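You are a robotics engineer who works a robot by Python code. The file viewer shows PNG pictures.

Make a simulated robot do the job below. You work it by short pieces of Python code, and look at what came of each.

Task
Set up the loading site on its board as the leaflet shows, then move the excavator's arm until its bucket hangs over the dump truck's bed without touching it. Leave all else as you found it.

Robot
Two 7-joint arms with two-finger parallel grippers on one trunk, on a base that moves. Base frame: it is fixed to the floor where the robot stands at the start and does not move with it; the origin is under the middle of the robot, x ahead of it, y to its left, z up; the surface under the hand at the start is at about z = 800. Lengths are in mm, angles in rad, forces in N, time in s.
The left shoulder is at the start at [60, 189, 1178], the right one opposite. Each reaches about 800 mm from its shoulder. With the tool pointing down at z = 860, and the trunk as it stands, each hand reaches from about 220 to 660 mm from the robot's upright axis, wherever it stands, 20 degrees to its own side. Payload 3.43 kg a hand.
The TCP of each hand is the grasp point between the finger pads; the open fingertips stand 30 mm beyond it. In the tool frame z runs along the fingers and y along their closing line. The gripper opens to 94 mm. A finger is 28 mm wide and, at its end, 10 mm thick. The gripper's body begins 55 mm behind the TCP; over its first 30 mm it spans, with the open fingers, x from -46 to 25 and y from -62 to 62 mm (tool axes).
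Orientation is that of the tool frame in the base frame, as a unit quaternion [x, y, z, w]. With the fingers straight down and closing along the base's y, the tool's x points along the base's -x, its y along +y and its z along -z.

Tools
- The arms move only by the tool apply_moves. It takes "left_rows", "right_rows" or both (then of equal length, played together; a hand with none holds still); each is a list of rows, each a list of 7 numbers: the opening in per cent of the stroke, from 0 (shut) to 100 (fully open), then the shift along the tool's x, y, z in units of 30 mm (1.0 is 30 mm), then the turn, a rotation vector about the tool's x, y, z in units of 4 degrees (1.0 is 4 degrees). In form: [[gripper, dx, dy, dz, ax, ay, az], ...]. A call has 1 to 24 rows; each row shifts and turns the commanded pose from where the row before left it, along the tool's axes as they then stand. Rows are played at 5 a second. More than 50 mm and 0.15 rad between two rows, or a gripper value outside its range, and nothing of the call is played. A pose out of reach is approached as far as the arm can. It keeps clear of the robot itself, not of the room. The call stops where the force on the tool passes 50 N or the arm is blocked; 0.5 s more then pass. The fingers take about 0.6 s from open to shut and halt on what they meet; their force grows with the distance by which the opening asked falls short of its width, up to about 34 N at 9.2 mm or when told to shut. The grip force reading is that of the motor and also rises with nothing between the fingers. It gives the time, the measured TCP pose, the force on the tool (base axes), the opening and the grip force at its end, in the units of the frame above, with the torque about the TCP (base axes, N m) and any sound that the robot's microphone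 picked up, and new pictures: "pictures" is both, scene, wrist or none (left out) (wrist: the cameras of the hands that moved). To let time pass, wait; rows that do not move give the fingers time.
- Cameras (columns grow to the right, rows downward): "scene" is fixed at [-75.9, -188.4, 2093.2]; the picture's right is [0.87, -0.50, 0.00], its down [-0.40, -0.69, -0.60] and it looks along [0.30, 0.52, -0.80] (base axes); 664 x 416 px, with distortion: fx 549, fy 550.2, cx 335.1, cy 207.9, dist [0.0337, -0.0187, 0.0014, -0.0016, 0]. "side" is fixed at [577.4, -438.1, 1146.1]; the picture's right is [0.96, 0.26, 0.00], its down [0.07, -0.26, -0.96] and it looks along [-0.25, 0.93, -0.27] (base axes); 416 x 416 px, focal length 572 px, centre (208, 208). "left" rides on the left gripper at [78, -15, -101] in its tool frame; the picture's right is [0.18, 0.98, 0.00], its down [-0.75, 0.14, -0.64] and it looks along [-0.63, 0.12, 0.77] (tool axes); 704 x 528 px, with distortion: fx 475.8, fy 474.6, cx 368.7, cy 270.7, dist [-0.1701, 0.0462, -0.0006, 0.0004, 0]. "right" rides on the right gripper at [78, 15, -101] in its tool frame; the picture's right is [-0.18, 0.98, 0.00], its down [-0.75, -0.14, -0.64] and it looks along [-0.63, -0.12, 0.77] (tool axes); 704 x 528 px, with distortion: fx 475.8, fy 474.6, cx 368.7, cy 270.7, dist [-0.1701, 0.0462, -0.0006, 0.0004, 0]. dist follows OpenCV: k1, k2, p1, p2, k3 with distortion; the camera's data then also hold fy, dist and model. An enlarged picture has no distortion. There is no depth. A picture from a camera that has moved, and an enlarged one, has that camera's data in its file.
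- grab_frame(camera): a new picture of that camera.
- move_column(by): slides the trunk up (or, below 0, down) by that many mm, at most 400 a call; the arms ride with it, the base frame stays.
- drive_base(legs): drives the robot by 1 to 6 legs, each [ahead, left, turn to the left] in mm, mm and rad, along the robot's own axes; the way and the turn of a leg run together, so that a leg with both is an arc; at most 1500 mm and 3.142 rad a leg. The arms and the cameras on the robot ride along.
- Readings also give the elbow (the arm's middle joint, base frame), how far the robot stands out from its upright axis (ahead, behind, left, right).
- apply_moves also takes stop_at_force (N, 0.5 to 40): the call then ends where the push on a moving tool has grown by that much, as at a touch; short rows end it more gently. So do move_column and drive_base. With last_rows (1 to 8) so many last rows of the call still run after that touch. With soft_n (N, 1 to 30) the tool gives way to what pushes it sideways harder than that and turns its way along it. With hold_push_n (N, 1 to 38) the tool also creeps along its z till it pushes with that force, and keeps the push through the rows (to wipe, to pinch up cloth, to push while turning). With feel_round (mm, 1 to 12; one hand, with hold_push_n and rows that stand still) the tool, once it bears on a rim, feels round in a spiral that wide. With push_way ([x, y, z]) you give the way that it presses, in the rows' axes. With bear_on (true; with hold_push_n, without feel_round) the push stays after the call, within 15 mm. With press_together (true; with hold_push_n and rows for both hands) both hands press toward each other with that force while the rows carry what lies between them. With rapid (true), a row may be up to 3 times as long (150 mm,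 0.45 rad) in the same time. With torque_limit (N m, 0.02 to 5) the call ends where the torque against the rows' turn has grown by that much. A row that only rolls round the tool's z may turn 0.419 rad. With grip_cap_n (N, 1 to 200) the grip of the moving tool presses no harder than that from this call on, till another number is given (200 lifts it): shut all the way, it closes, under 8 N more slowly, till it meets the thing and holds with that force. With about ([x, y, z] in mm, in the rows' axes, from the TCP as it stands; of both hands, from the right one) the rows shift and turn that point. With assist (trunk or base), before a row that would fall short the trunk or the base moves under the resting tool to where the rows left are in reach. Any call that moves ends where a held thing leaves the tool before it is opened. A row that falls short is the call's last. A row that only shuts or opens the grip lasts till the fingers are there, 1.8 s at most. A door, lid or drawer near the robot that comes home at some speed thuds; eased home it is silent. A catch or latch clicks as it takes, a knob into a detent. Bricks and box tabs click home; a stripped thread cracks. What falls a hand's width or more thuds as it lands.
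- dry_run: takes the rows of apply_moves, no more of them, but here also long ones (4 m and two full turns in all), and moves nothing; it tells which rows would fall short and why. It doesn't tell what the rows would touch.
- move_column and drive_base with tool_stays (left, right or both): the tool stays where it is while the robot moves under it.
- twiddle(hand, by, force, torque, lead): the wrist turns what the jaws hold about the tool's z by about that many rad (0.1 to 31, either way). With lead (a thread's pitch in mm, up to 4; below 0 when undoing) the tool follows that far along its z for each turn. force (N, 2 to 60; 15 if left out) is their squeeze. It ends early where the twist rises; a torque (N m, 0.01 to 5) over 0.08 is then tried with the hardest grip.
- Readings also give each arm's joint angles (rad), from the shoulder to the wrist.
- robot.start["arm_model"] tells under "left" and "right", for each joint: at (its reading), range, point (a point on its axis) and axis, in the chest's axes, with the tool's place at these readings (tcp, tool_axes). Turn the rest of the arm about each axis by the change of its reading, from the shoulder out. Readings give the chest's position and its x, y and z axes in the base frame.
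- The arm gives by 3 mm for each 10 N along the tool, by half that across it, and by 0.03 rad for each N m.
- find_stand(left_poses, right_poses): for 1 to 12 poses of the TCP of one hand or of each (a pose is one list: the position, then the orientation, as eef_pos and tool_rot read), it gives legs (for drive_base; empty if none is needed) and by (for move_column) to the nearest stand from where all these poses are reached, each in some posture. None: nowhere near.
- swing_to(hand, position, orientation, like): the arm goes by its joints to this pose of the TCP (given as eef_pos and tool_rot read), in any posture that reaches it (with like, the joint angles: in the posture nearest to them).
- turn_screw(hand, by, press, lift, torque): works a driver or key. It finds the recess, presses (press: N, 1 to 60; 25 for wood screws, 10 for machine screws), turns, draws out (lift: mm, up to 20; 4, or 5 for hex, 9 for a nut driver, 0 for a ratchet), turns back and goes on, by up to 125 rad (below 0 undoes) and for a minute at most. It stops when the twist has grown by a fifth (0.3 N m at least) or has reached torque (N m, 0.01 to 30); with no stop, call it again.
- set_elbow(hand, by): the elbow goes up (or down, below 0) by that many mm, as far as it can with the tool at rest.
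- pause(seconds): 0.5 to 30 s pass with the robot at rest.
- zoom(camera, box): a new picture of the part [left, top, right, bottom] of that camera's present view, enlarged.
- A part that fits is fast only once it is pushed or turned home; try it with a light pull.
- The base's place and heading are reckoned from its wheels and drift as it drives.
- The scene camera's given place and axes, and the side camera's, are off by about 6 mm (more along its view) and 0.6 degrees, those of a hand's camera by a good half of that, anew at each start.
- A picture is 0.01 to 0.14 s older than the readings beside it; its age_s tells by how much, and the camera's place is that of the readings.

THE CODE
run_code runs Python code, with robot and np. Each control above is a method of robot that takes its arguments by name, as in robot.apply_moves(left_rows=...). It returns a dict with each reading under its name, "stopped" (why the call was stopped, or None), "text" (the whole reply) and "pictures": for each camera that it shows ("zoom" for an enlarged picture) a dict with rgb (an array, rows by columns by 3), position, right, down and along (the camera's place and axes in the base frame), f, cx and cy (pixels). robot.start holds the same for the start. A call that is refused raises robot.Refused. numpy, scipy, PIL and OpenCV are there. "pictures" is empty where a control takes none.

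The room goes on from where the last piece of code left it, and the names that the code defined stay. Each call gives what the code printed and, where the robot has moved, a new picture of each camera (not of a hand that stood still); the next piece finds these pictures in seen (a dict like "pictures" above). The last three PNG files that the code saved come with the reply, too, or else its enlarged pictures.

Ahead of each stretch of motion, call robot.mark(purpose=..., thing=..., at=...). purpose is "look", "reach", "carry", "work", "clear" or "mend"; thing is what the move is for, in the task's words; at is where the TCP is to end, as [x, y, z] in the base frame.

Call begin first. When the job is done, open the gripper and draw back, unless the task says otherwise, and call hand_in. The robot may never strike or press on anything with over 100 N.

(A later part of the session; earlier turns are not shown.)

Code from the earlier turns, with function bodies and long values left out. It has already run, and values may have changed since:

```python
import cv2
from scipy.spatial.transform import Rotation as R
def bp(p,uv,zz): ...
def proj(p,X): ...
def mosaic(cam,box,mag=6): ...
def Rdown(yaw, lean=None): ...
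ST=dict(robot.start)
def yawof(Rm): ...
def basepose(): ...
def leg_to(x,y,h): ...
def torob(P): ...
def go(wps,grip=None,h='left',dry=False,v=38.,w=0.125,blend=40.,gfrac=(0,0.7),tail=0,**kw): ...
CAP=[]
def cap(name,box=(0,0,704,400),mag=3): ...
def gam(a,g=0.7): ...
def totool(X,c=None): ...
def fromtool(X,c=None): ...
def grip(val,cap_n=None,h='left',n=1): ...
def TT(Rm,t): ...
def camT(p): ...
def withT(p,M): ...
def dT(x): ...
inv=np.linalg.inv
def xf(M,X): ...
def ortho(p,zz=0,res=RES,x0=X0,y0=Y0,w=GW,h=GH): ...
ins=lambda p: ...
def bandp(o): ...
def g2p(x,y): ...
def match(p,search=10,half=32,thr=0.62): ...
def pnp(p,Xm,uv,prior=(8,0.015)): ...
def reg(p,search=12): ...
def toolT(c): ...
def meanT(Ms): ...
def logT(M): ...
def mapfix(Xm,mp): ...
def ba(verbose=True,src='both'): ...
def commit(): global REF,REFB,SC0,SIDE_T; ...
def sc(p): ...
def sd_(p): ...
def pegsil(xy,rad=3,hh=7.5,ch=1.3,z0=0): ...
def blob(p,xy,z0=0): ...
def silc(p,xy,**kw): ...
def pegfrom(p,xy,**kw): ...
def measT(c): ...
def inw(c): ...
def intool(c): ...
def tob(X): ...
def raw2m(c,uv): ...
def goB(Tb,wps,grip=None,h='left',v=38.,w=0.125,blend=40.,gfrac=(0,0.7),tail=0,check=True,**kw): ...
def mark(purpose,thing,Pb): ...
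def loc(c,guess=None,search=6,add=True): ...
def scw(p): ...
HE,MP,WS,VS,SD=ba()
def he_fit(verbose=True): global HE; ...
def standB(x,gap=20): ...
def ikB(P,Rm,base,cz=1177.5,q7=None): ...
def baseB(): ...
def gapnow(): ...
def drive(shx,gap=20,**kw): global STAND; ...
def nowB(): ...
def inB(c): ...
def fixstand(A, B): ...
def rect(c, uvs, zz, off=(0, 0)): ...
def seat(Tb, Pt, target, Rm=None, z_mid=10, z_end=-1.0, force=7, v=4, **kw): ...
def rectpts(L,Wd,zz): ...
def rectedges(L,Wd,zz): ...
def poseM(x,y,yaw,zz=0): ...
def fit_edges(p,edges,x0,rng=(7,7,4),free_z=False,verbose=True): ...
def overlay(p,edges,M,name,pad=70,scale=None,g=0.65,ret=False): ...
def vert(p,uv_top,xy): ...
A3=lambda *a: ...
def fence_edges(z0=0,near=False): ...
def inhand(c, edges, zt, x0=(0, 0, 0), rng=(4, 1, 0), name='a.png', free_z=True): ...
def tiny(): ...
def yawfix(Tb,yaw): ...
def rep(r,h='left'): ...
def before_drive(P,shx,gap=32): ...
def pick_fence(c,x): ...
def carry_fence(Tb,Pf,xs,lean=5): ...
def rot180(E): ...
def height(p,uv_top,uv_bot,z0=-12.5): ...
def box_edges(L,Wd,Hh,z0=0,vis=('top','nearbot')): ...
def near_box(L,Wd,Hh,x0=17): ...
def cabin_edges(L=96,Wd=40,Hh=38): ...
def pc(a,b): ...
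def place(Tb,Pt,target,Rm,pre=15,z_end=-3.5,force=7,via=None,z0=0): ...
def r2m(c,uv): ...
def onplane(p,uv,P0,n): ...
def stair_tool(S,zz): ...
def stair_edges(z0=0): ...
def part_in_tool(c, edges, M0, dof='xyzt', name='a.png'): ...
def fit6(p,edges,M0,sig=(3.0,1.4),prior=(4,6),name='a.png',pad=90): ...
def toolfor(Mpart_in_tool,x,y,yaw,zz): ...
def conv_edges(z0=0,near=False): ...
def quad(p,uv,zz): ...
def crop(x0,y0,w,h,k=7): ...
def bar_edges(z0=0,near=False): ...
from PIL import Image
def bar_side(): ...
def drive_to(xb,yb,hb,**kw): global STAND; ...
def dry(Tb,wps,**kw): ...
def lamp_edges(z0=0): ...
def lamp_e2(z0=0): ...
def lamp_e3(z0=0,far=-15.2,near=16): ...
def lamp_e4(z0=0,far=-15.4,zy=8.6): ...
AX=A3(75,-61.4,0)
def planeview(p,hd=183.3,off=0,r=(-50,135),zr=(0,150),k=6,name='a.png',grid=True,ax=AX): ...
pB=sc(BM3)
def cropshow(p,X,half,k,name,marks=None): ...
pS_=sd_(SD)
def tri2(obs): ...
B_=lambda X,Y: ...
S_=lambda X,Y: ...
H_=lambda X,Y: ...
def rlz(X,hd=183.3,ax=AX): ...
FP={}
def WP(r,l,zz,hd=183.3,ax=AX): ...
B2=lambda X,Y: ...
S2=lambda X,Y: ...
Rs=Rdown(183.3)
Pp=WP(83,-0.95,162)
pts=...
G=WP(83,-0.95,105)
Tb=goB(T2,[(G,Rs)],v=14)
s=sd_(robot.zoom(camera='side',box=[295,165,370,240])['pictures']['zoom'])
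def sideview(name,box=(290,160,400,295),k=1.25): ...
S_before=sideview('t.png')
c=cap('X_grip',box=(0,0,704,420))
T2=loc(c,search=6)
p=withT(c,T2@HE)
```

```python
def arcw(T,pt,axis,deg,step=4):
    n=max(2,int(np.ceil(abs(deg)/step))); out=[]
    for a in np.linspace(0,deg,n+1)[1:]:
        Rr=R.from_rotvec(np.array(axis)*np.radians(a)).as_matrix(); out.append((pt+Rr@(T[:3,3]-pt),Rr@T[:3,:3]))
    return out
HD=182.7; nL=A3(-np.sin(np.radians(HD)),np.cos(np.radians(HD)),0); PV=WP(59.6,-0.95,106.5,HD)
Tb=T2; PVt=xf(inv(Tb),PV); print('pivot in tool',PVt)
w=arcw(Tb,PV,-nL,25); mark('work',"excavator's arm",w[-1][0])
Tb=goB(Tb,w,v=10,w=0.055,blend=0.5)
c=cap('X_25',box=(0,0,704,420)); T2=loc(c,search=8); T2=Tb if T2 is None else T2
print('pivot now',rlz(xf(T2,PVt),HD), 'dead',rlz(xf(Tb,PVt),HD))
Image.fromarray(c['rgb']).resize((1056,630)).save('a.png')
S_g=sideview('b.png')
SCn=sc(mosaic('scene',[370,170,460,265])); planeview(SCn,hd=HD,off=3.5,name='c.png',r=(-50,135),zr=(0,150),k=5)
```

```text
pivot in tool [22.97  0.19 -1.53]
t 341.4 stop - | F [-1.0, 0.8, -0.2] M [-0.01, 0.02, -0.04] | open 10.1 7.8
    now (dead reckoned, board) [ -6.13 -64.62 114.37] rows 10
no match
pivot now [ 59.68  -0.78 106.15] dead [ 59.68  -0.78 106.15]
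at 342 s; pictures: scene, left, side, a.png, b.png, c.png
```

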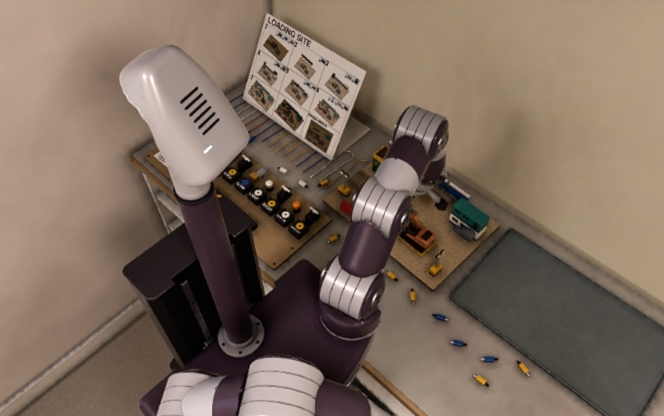

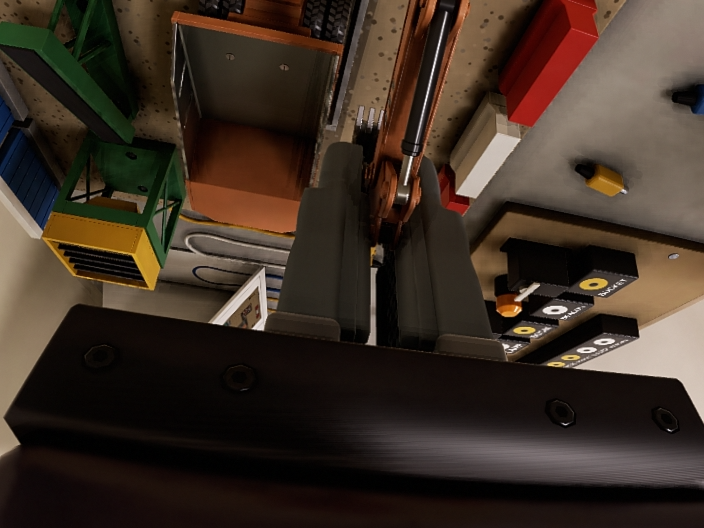

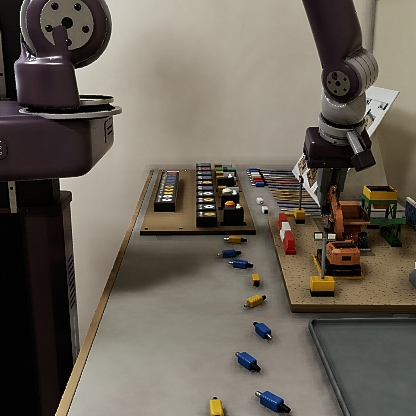

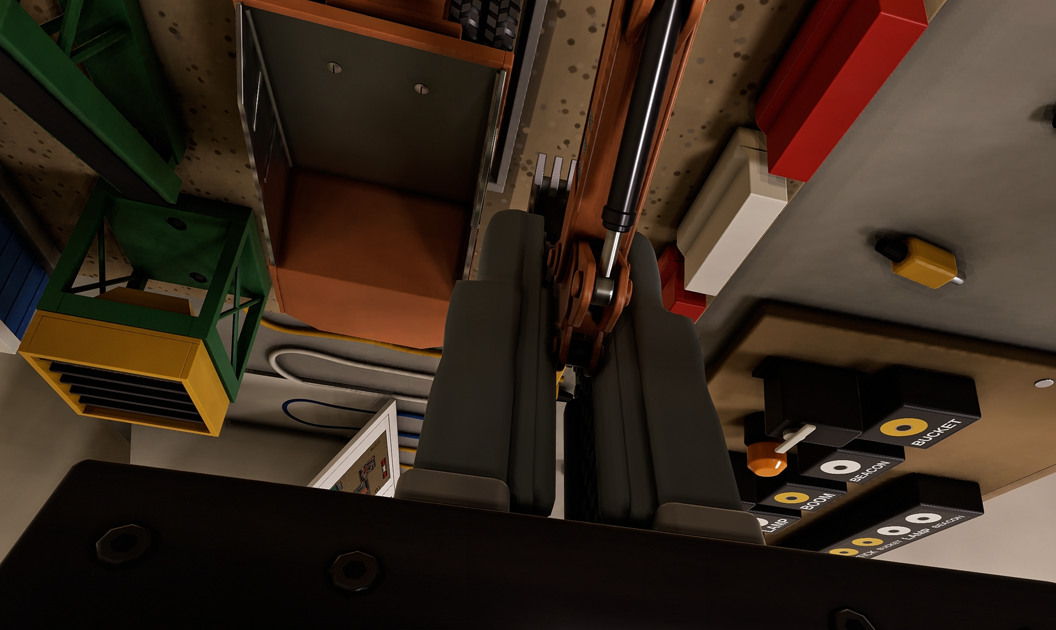

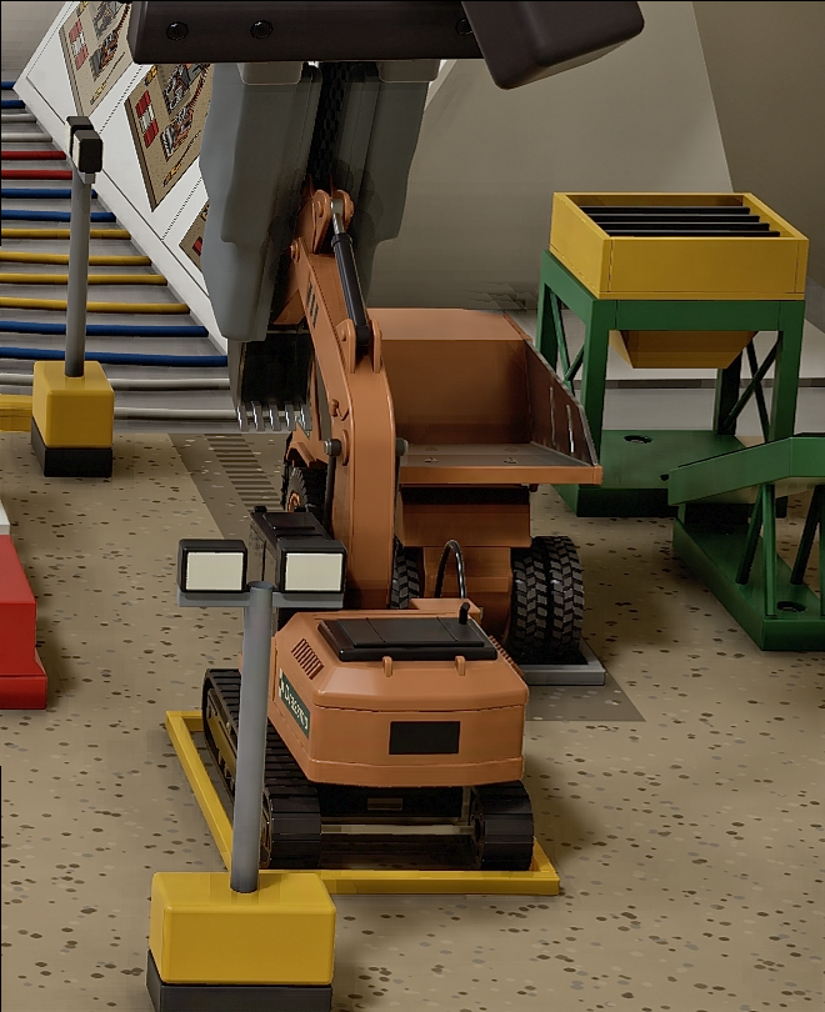

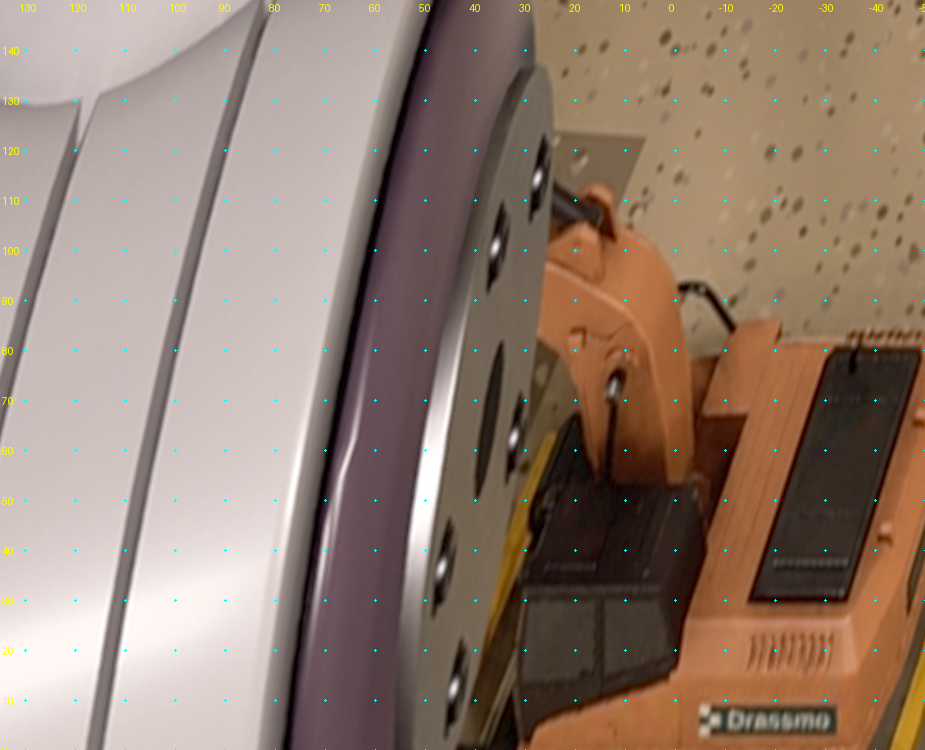

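```python
cg=[k for k in CAP if k['name']=='X_grip'][-1]; c25=c
w=arcw(Tb,PV,-nL,19); mark('work',"excavator's arm",w[-1][0])
Tb=goB(Tb,w,v=10,w=0.045,blend=0.5,torque_limit=0.1)
c=cap('X_44',box=(0,0,704,420))
print('dead',rlz(xf(Tb,PVt),HD),'lean',np.degrees(np.arccos(-Tb[2,2])))
cr=lambda k:(255*(k['rgb'][250:800,950:1350]/255.)**0.55).astype(np.uint8)
Image.fromarray(np.hstack([cr(cg),cr(c25),cr(c)])).save('a.png')
S_g=sideview('b.png')
```

```text
t 343.8 stop - | F [-0.2, 0.3, 1.3] M [-0.05, -0.02, 0.01] | open 10.1 8.3
    now (dead reckoned, board) [ -1.75 -64.83 122.37] rows 10
dead [ 59.15  -0.29 107.62] lean 43.65929092932123
at 344 s; pictures: scene, left, side, a.png, b.png
```

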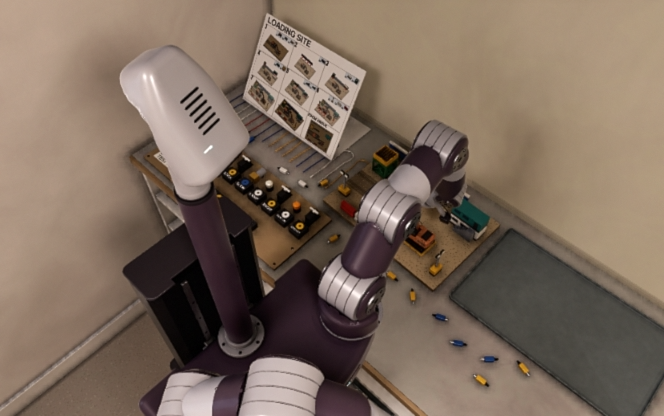

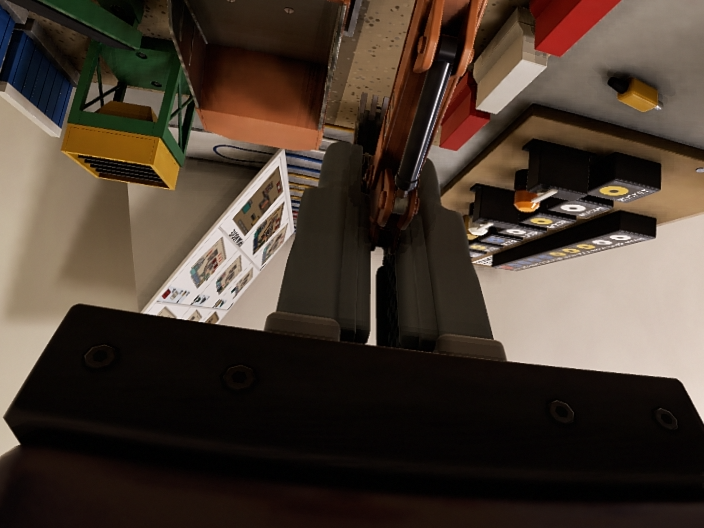

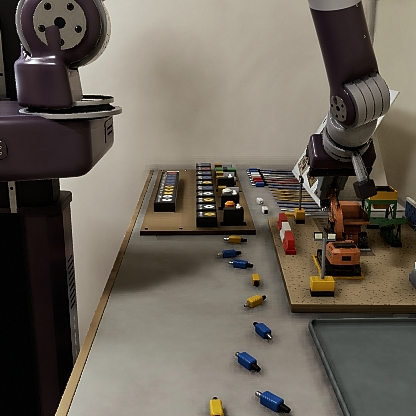

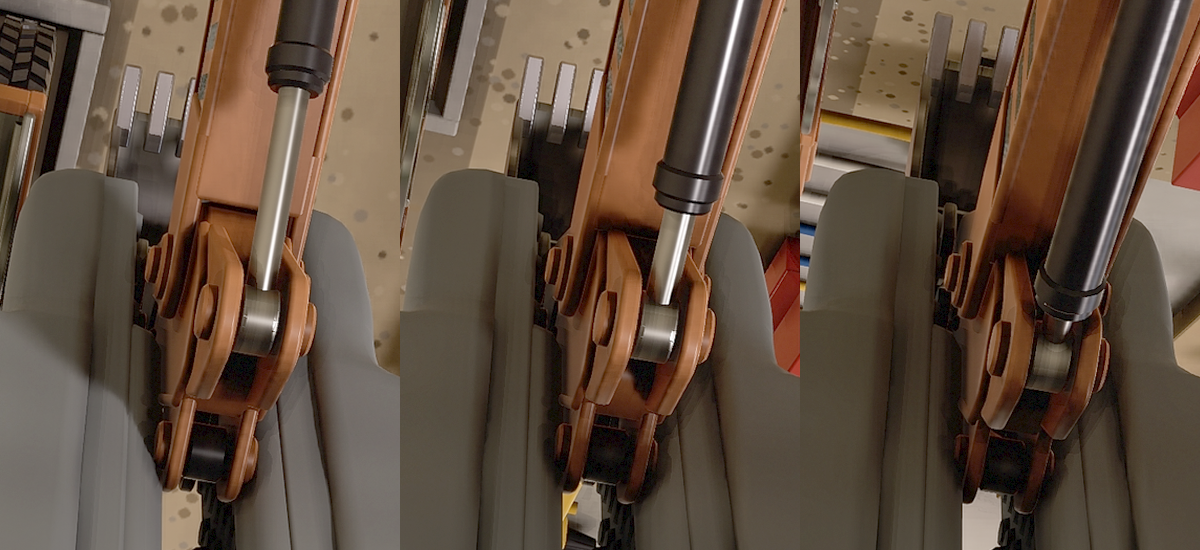

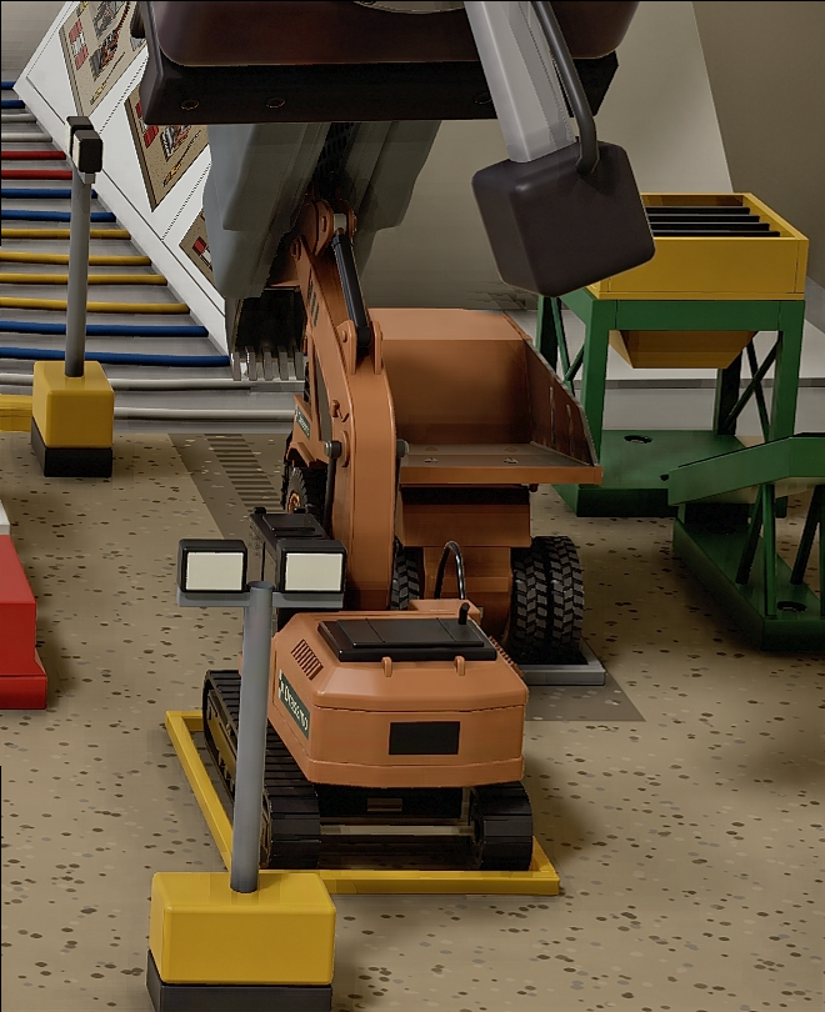

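```python
p=withT(c,Tb@HE)
def rot2(P,C,deg):
    a=np.radians(deg); d=np.array(P,float)-C; return np.array(C)+[d[0]*np.cos(a)-d[1]*np.sin(a),d[0]*np.sin(a)+d[1]*np.cos(a)]
for dl in [36,38,40,42,44]:
    t2=rot2((68,49.5),(59.6,106.5),dl); q=rot2((53.2,122.9),(59.6,106.5),dl)
    print(dl,t2,'side',proj(S_g,np.array([WP(t2[0],6,t2[1],HD)]))*1.25,'hand tooth',proj(p,np.array([WP(t2[0],-7.9,t2[1],HD)]))-[950-800,250],'pin',proj(p,np.array([WP(q[0],-4.65,q[1],HD)]))-[150,250])
print('ref',proj(S_before,np.array([WP(68,6,49.5)]))*1.25)
print(tri2([(p,(1093,265)),(S_g,(299/1.25,378/1.25))]))
cropshow(S_g,WP(95,0,80,HD),(75,90),6,'a.png')
```

```text
36 [99.9  65.32] side [237.89 384.53] hand tooth [948.35  -6.53] pin [991.29 314.49]
38 [101.31  66.75] side [236.9 376.9] hand tooth [944.8   12.33] pin [993.2  305.37]
40 [102.67  68.23] side [235.97 369.15] hand tooth [941.29  31.1 ] pin [995.1  296.13]
42 [103.98  69.76] side [235.09 361.27] hand tooth [937.82  49.78] pin [996.98 286.76]
44 [105.24  71.33] side [234.28 353.29] hand tooth [934.41  68.35] pin [998.85 277.3 ]
ref [261.61 490.98]
(array([-26.91, -57.95,  66.59]), np.float64(0.37069449419360034))
at 344 s; pictures: a.png
```

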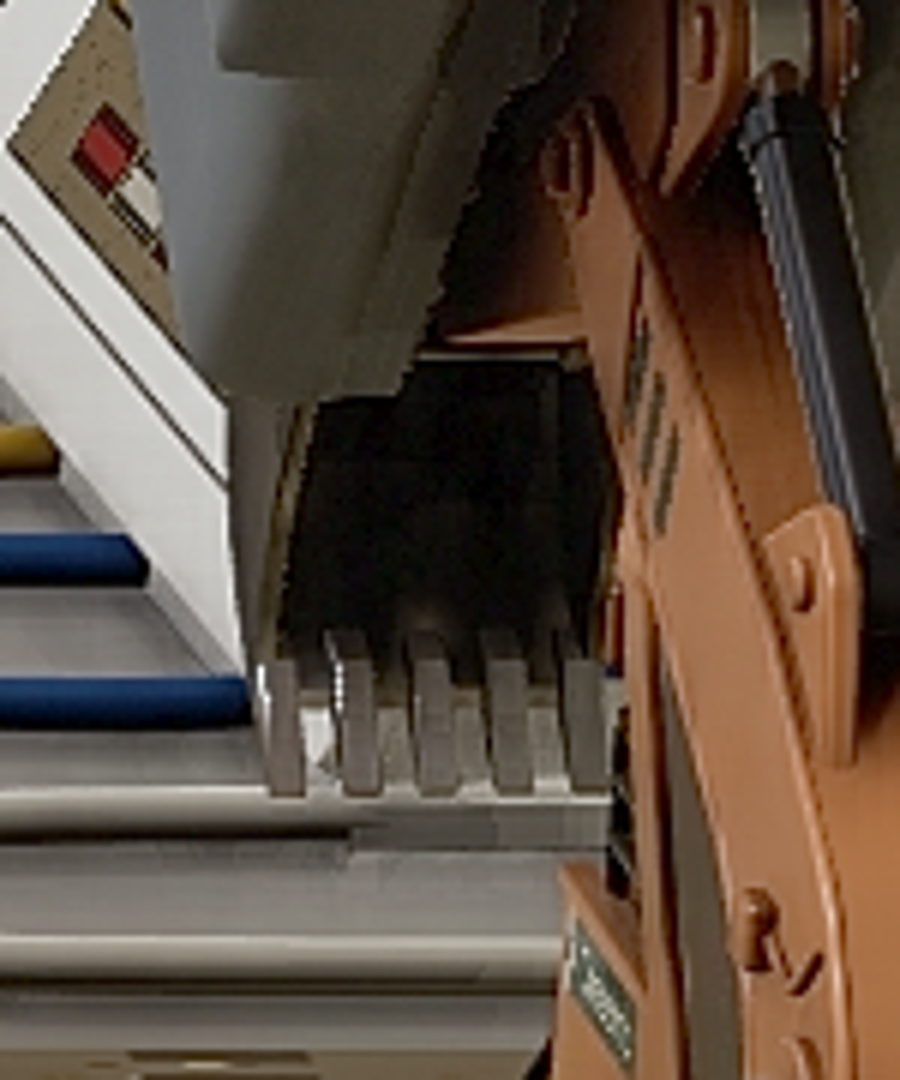

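```python
BF=WP(7,-0.95,36,HD)
w=arcw(Tb,BF,-nL,3.8,step=1); mark('work',"excavator's arm",w[-1][0])
Tb=goB(Tb,w,v=2.5,w=0.02,blend=0.2,check=False)
c=cap('X_boom',box=(0,0,704,420)); p=withT(c,Tb@HE)
S_g=sideview('b.png')
Image.fromarray(np.hstack([cr(CAP[-2]),cr(c)])).save('a.png')
SCn=sc(mosaic('scene',[380,185,460,265])); Image.fromarray(SCn['rgb']).resize((720,720),Image.BICUBIC).save('c.png')
```

```text
t 345.2 stop - | F [0.2, -0.3, 0.7] M [-0.02, 0.01, -0.02] | open 10.1 8.1
    now (dead reckoned, board) [  3.53 -64.74 126.18] rows 6
at 345 s; pictures: scene, left, side, b.png, a.png, c.png
```

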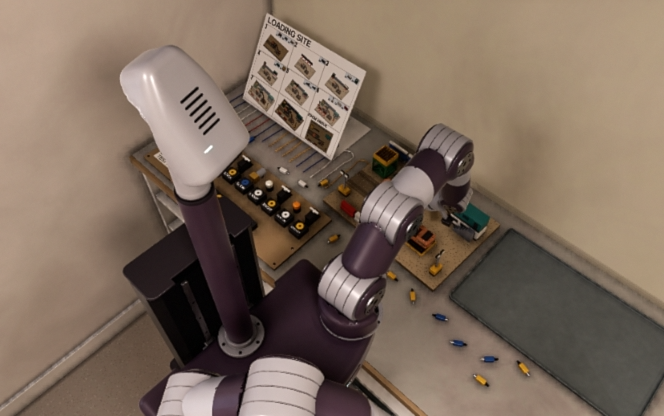

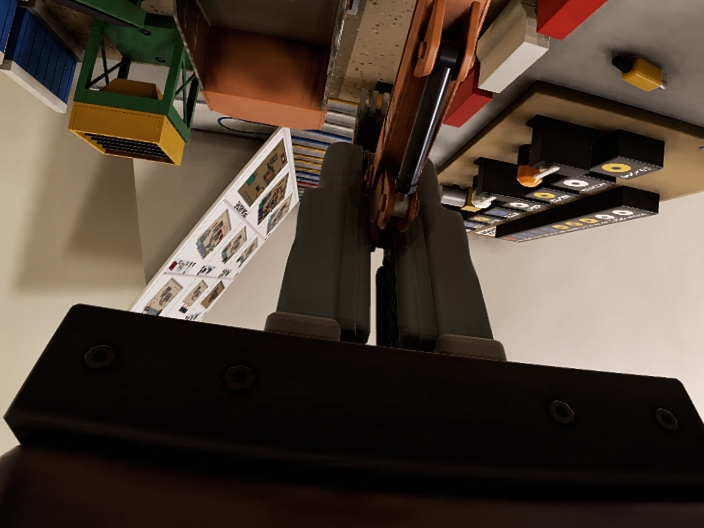

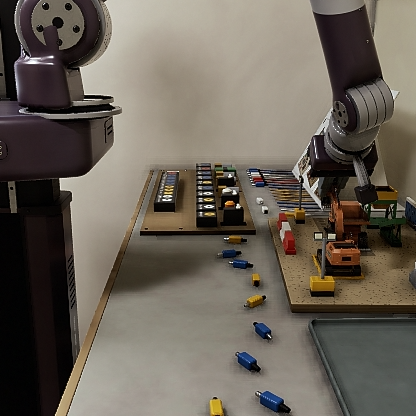

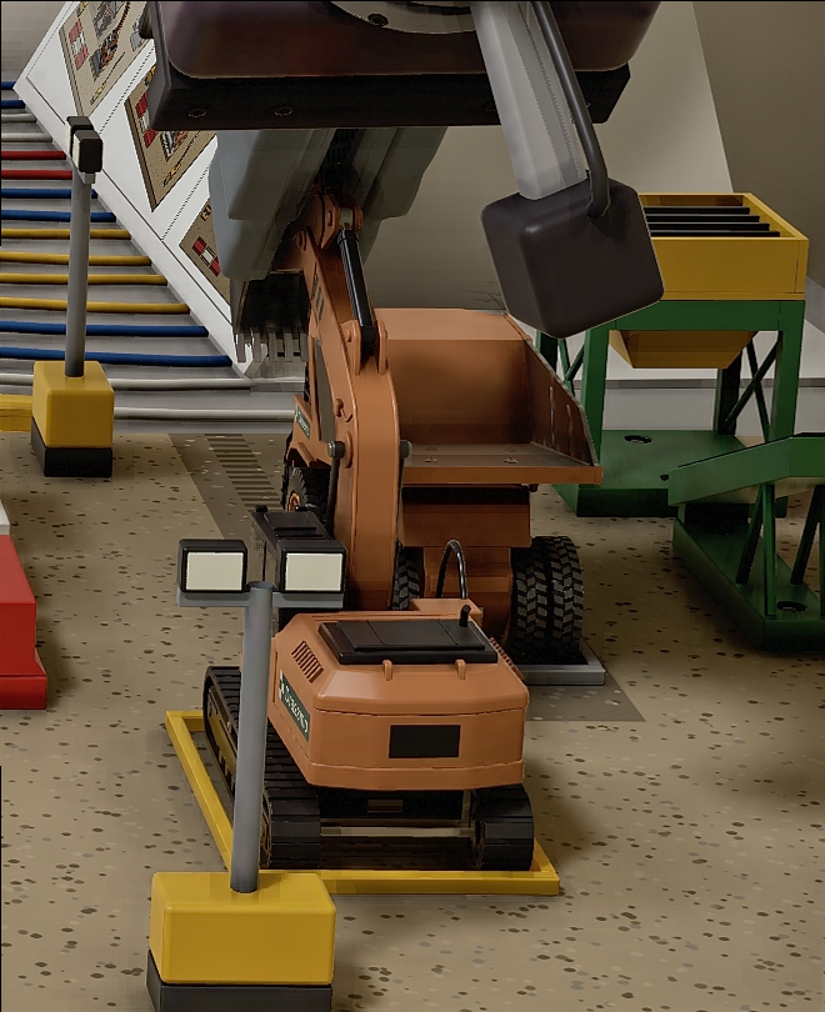

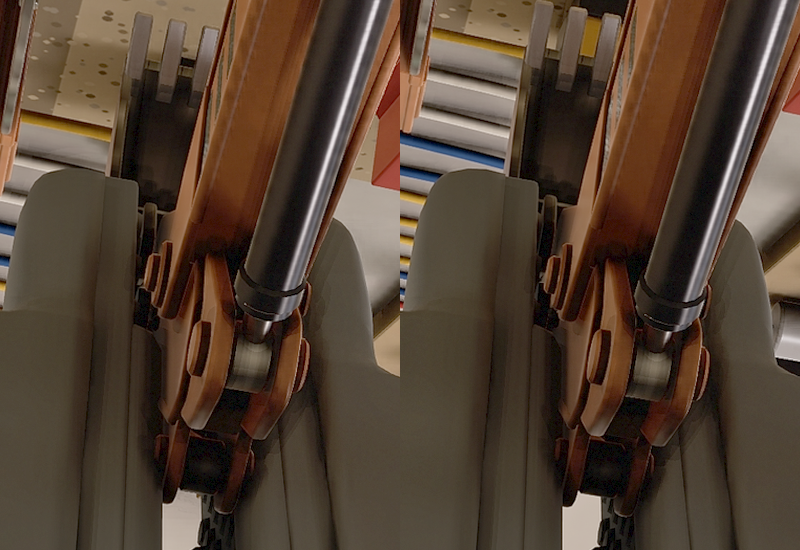

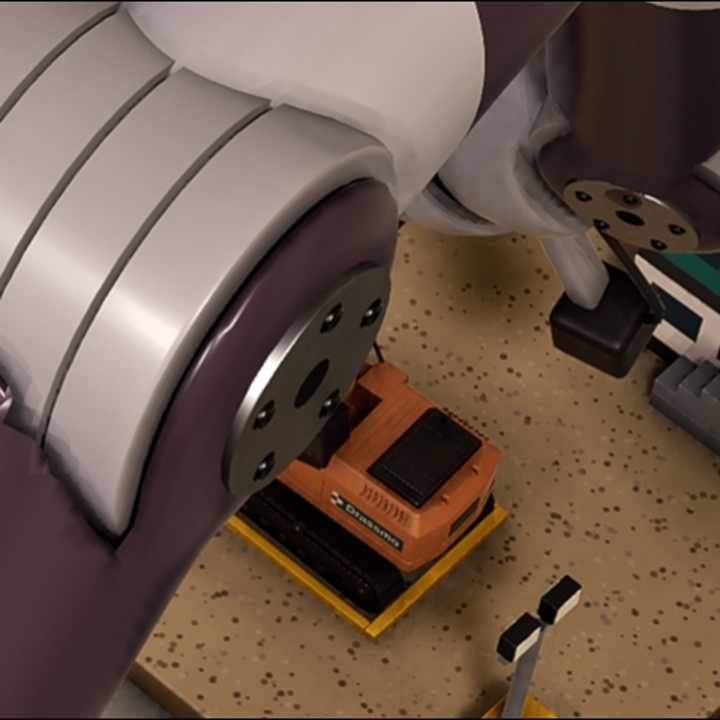

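```python
def shift(A,Bm,box,k=1.25,srch=10):
    l,t,r_,b_=[int(v/k) for v in box]; a=cv2.cvtColor(A['rgb'],cv2.COLOR_RGB2GRAY).astype(np.float32)**0.5; b=cv2.cvtColor(Bm['rgb'],cv2.COLOR_RGB2GRAY).astype(np.float32)**0.5
    m=cv2.matchTemplate(b[t-srch:b_+srch,l-srch:r_+srch],a[t:b_,l:r_],cv2.TM_CCOEFF_NORMED); m=cv2.resize(m,None,fx=10,fy=10,interpolation=cv2.INTER_CUBIC); _,v,_,q=cv2.minMaxLoc(m)
    return ((np.array(q)-4.5)/10-srch).round(1),round(v,2)
for k,bx in {'track front':(200,662,240,700),'track rear R':(470,790,535,865),'track rear L':(272,800,325,865),'cab':(248,500,325,535),'hoop':(432,535,470,590),'engine':(330,615,495,670),'plate':(380,715,470,760),'kerb':(330,872,560,900),'boom pin':(322,432,350,465),'scyl foot':(340,315,385,375)}.items():
    print(k,shift(S_before,S_g,bx))
a=np.array(Image.fromarray(S_before['rgb']).crop((120,480,460,740)).resize((850,650),Image.BICUBIC)); b=np.array(Image.fromarray(S_g['rgb']).crop((120,480,460,740)).resize((850,650),Image.BICUBIC))
Image.fromarray((255*(np.hstack([a,b])/255.)**0.5).astype(np.uint8)).save('a.png')
print(tri2([(p,(540-400+950,2+250)),(S_g,(303/1.25,359/1.25))]))
```

```text
track front (array([ 0.4, -2.3]), 0.91)
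track rear R (array([0.2, 2.1]), 0.87)
track rear L (array([0.1, 2.1]), 0.87)
cab (array([ 0.2, -0.3]), 0.7)
hoop (array([1.8, 0.2]), 0.78)
engine (array([-0.7,  2.3]), 0.89)
plate (array([-2. ,  2.9]), 0.99)
kerb (array([0.1, 0.2]), 1.01)
boom pin (array([3.8, 1.2]), 0.9)
scyl foot (array([5.8, 0.2]), 0.7)
(array([-23.98, -57.63,  71.69]), np.float64(0.05401338231286254))
at 345 s; pictures: a.png
```

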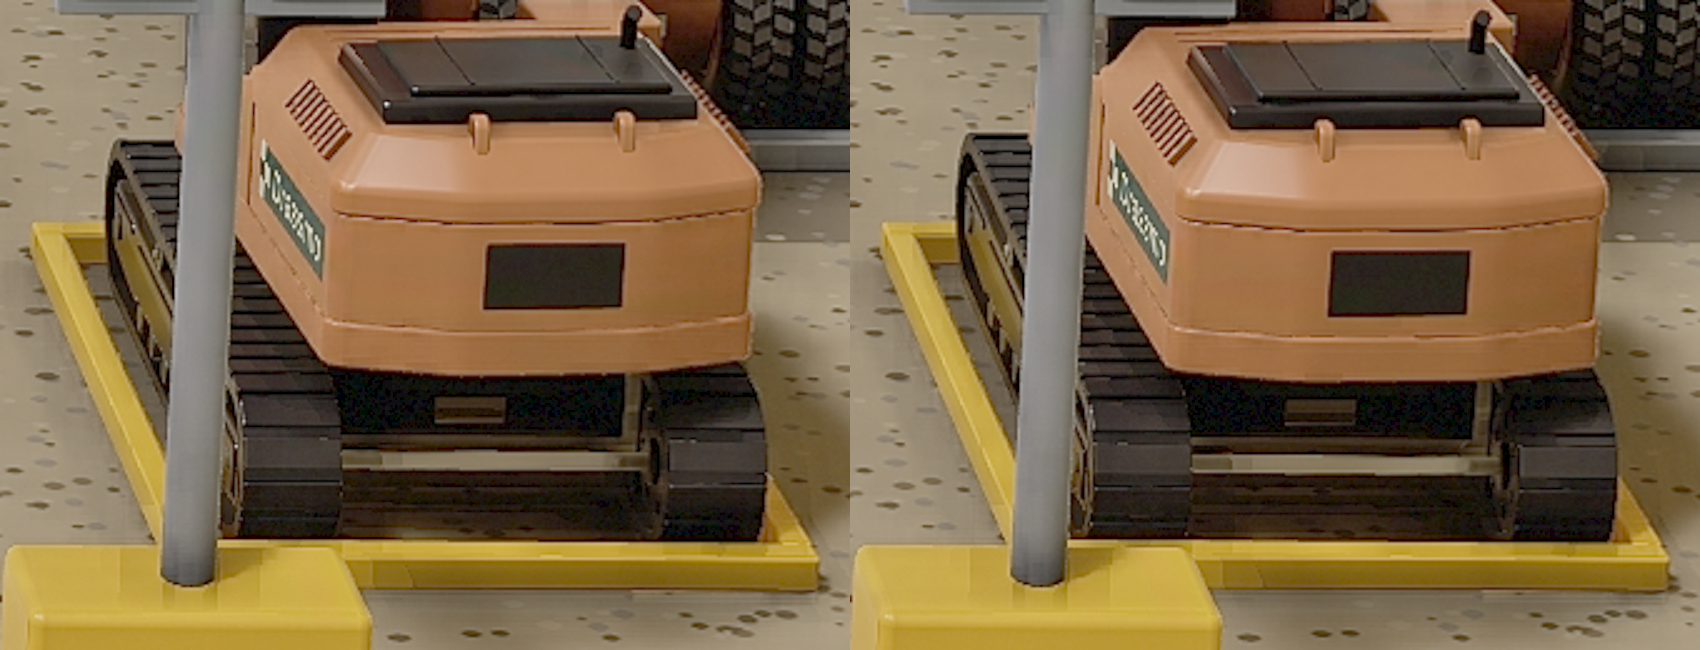

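```python
w0=arcw(Tb,WP(-35,0,0,HD),-nL,-0.65,step=1)[-1]
T0=TT(w0[1],w0[0]); AX2=AX+[0.6,0,0]
w=[w0]+arcw(T0,AX2,A3(0,0,1),-24.5,step=2.5); mark('work',"excavator's arm",w[-1][0])
Tb=goB(Tb,w,v=3.2,w=0.04,blend=0.2)
c=cap('X_slew',box=(0,0,704,420)); p=withT(c,Tb@HE)
S_s=sideview('b.png')
Image.fromarray((255*(c['rgb']/255.)**0.65).astype(np.uint8)).resize((1408,840)).save('a.png')
for k,bx in {'track front':(200,662,240,700),'track rear R':(470,800,535,865),'track rear L':(272,815,325,865),'kerb':(330,872,560,900),'bed rear':(520,455,605,490)}.items():
    print(k,shift(S_before,S_s,bx,srch=14))
```

```text
t 348.4 stop - | F [0.7, 0.2, -0.3] M [-0.03, -0.04, 0.01] | open 10.1 8.5
    now (dead reckoned, board) [  6.05 -34.31 125.23] rows 14
track front (array([0.7, 0.8]), 0.57)
track rear R (array([-3.4,  1.2]), 0.67)
track rear L (array([-3.6,  0.9]), 0.87)
kerb (array([-0.1,  0.2]), 1.0)
bed rear (array([0.1, 0.1]), 0.75)
at 348 s; pictures: scene, left, side, b.png, a.png
```

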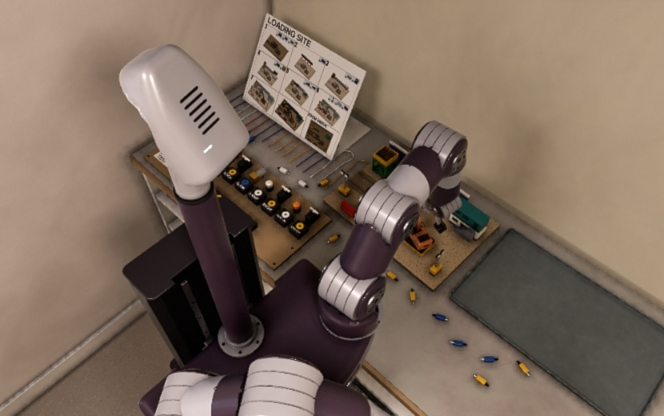

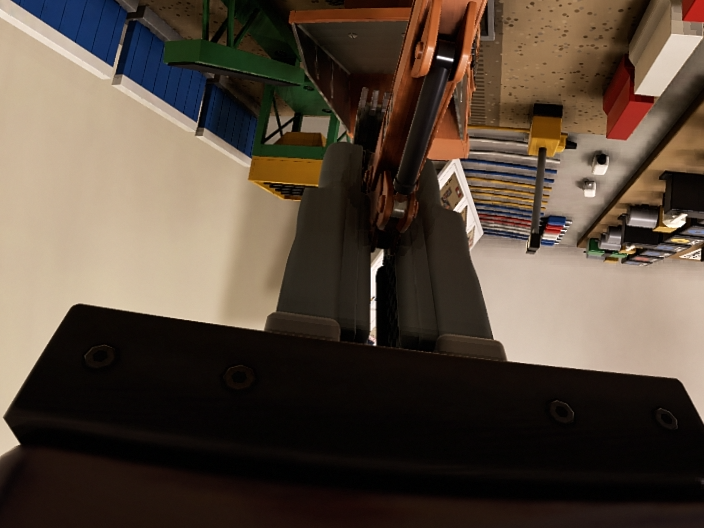

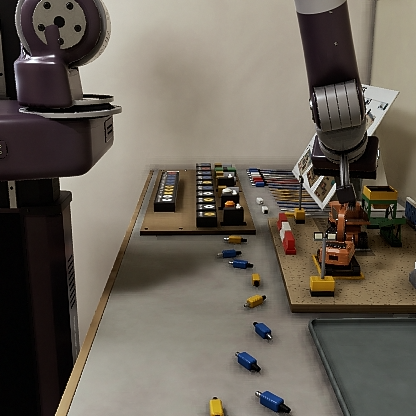

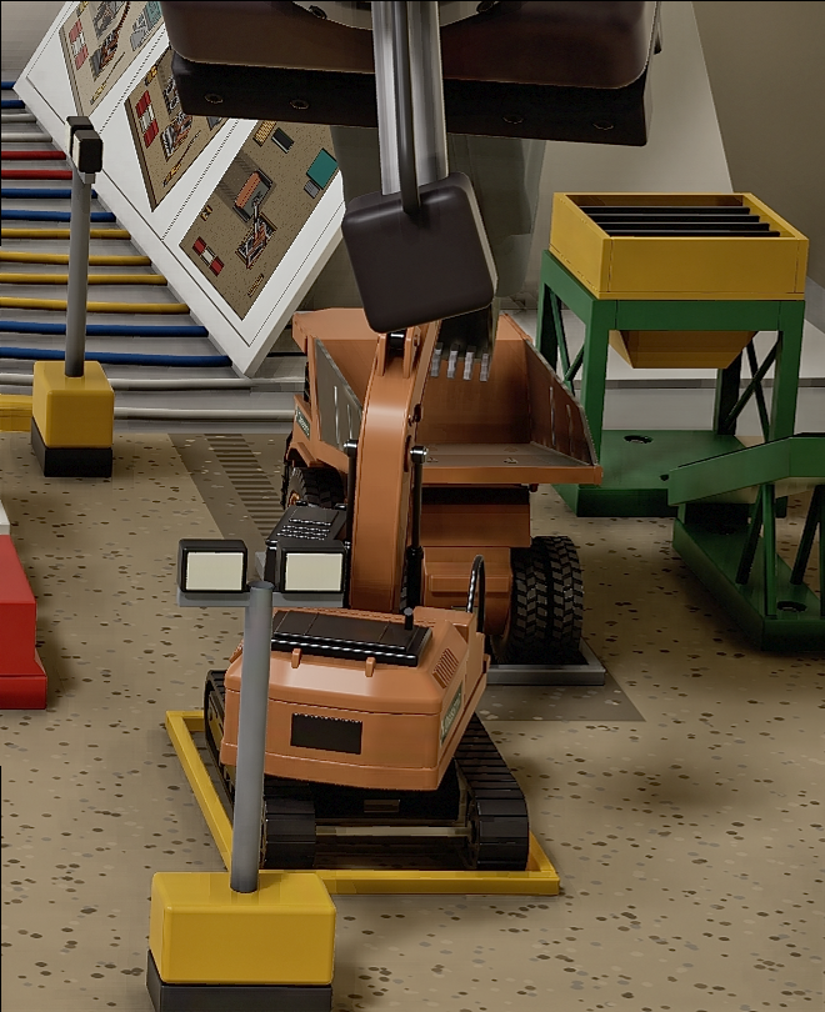

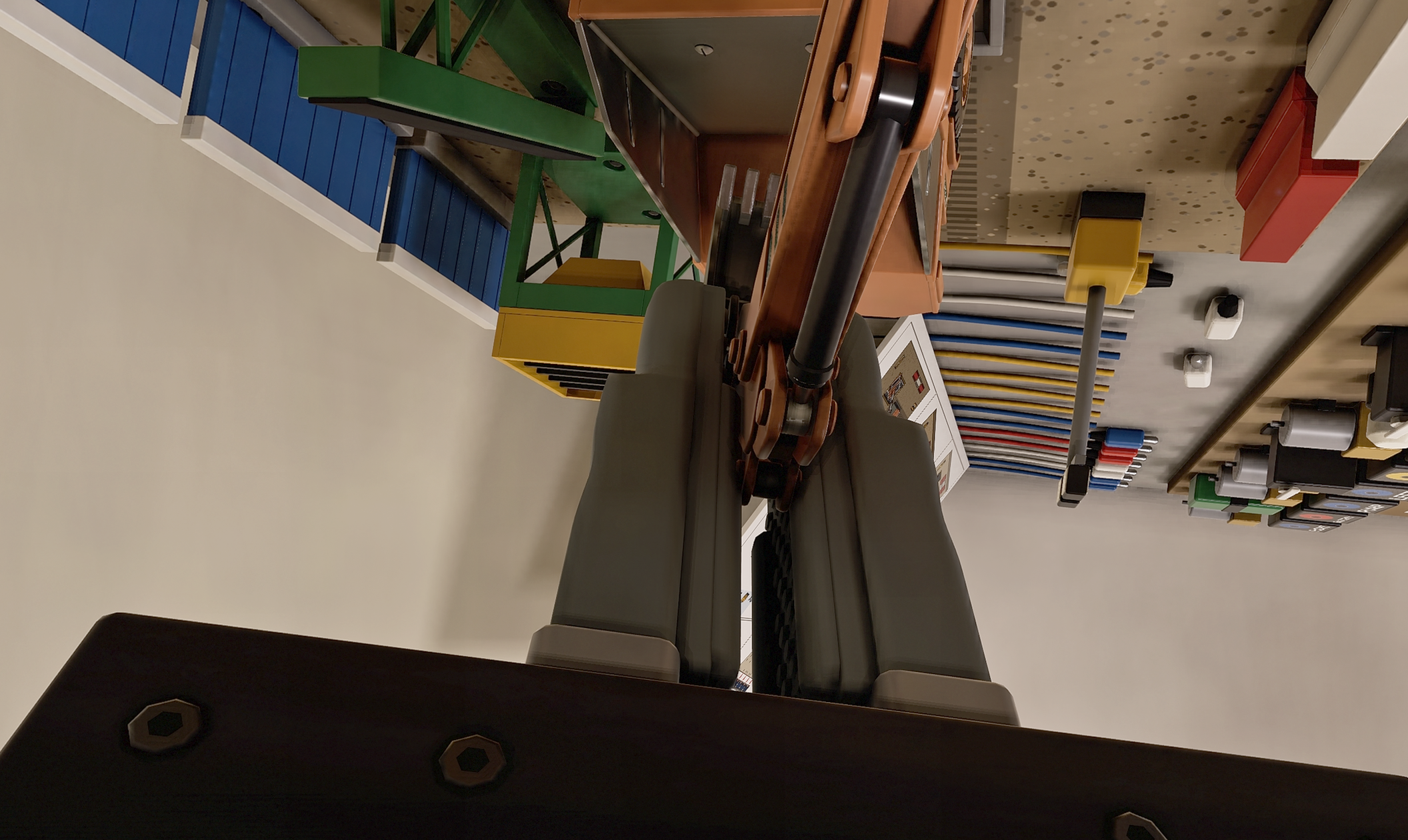

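```python
X,e=tri2([(p,(1093.5,249)),(S_s,(484/1.25,379/1.25))]); print('far tooth',X,e)
hd=HD-24.5; n_=A3(-np.sin(np.radians(hd)),np.cos(np.radians(hd)),0); u_=A3(np.cos(np.radians(hd)),np.sin(np.radians(hd)),0)
print('teeth centre',X+7*n_,'bucket centre ~',X+7*n_+3.3*u_+[0,0,19])
print(Tb[:3,2], ST['left_joint angles'])
cropshow(S_s,X,(110,80),4,'a.png')
```

```text
far tooth [-17.23 -17.07  69.18] 0.5202575014871481
teeth centre [-19.83 -23.57  69.18] bucket centre ~ [-22.89 -22.34  88.18]
[-0.68  0.27 -0.68] [1.653, 0.67, 0.506, 1.738, -1.861, 0.731, 2.855]
at 348 s; pictures: a.png
```

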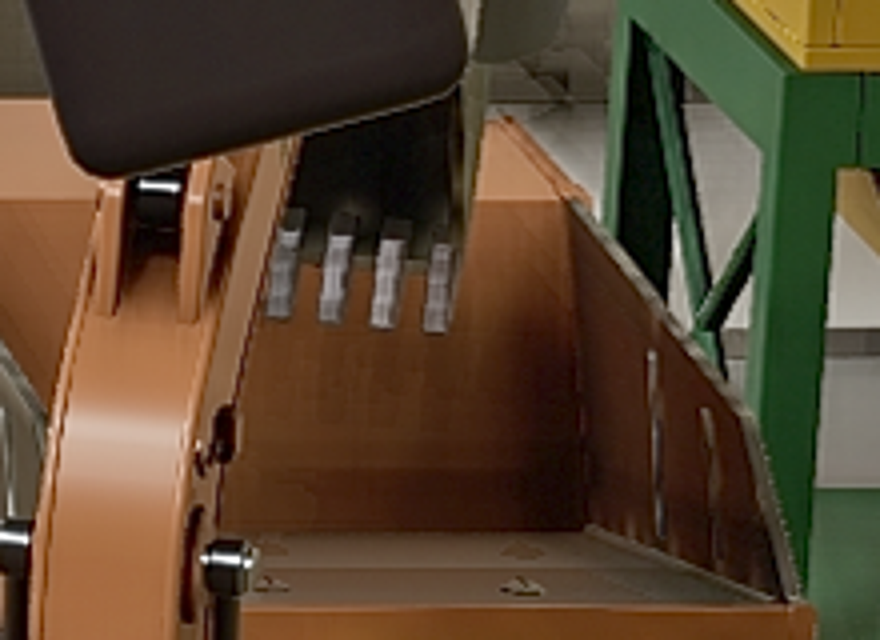

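```python
mark('clear',"excavator's arm",[380,-160,210])
grip(38)
c=cap('X_open',box=(0,0,704,420)); p=withT(c,Tb@HE)
S_o=sideview('b.png')
for k,bx in {'teeth':(445,345,492,385),'track rear R':(470,800,535,865),'boom pin':(405,440,435,470)}.items():
    print(k,shift(S_s,S_o,bx,srch=14))
Image.fromarray(np.hstack([cr(CAP[-2]),cr(c)])).save('a.png')
wps=[(Tb[:3,3]+[8,-3,62],None),(A3(170,-110,225),Rdown(145)),(A3(380,-160,210),Rdown(110))]
dry(Tb,wps,v=34,blend=20)
```

```text
t 348.9 stop - | F [0.0, -0.4, -1.1] M [0.01, 0.05, 0.01] | open 36.2 0.1
teeth (array([2.9, 1.2]), 0.74)
track rear R (array([0.1, 0.7]), 0.92)
boom pin (array([1.2, 0.4]), 0.95)
every row is in reach
at 349 s; pictures: scene, left, side, b.png, a.png
```

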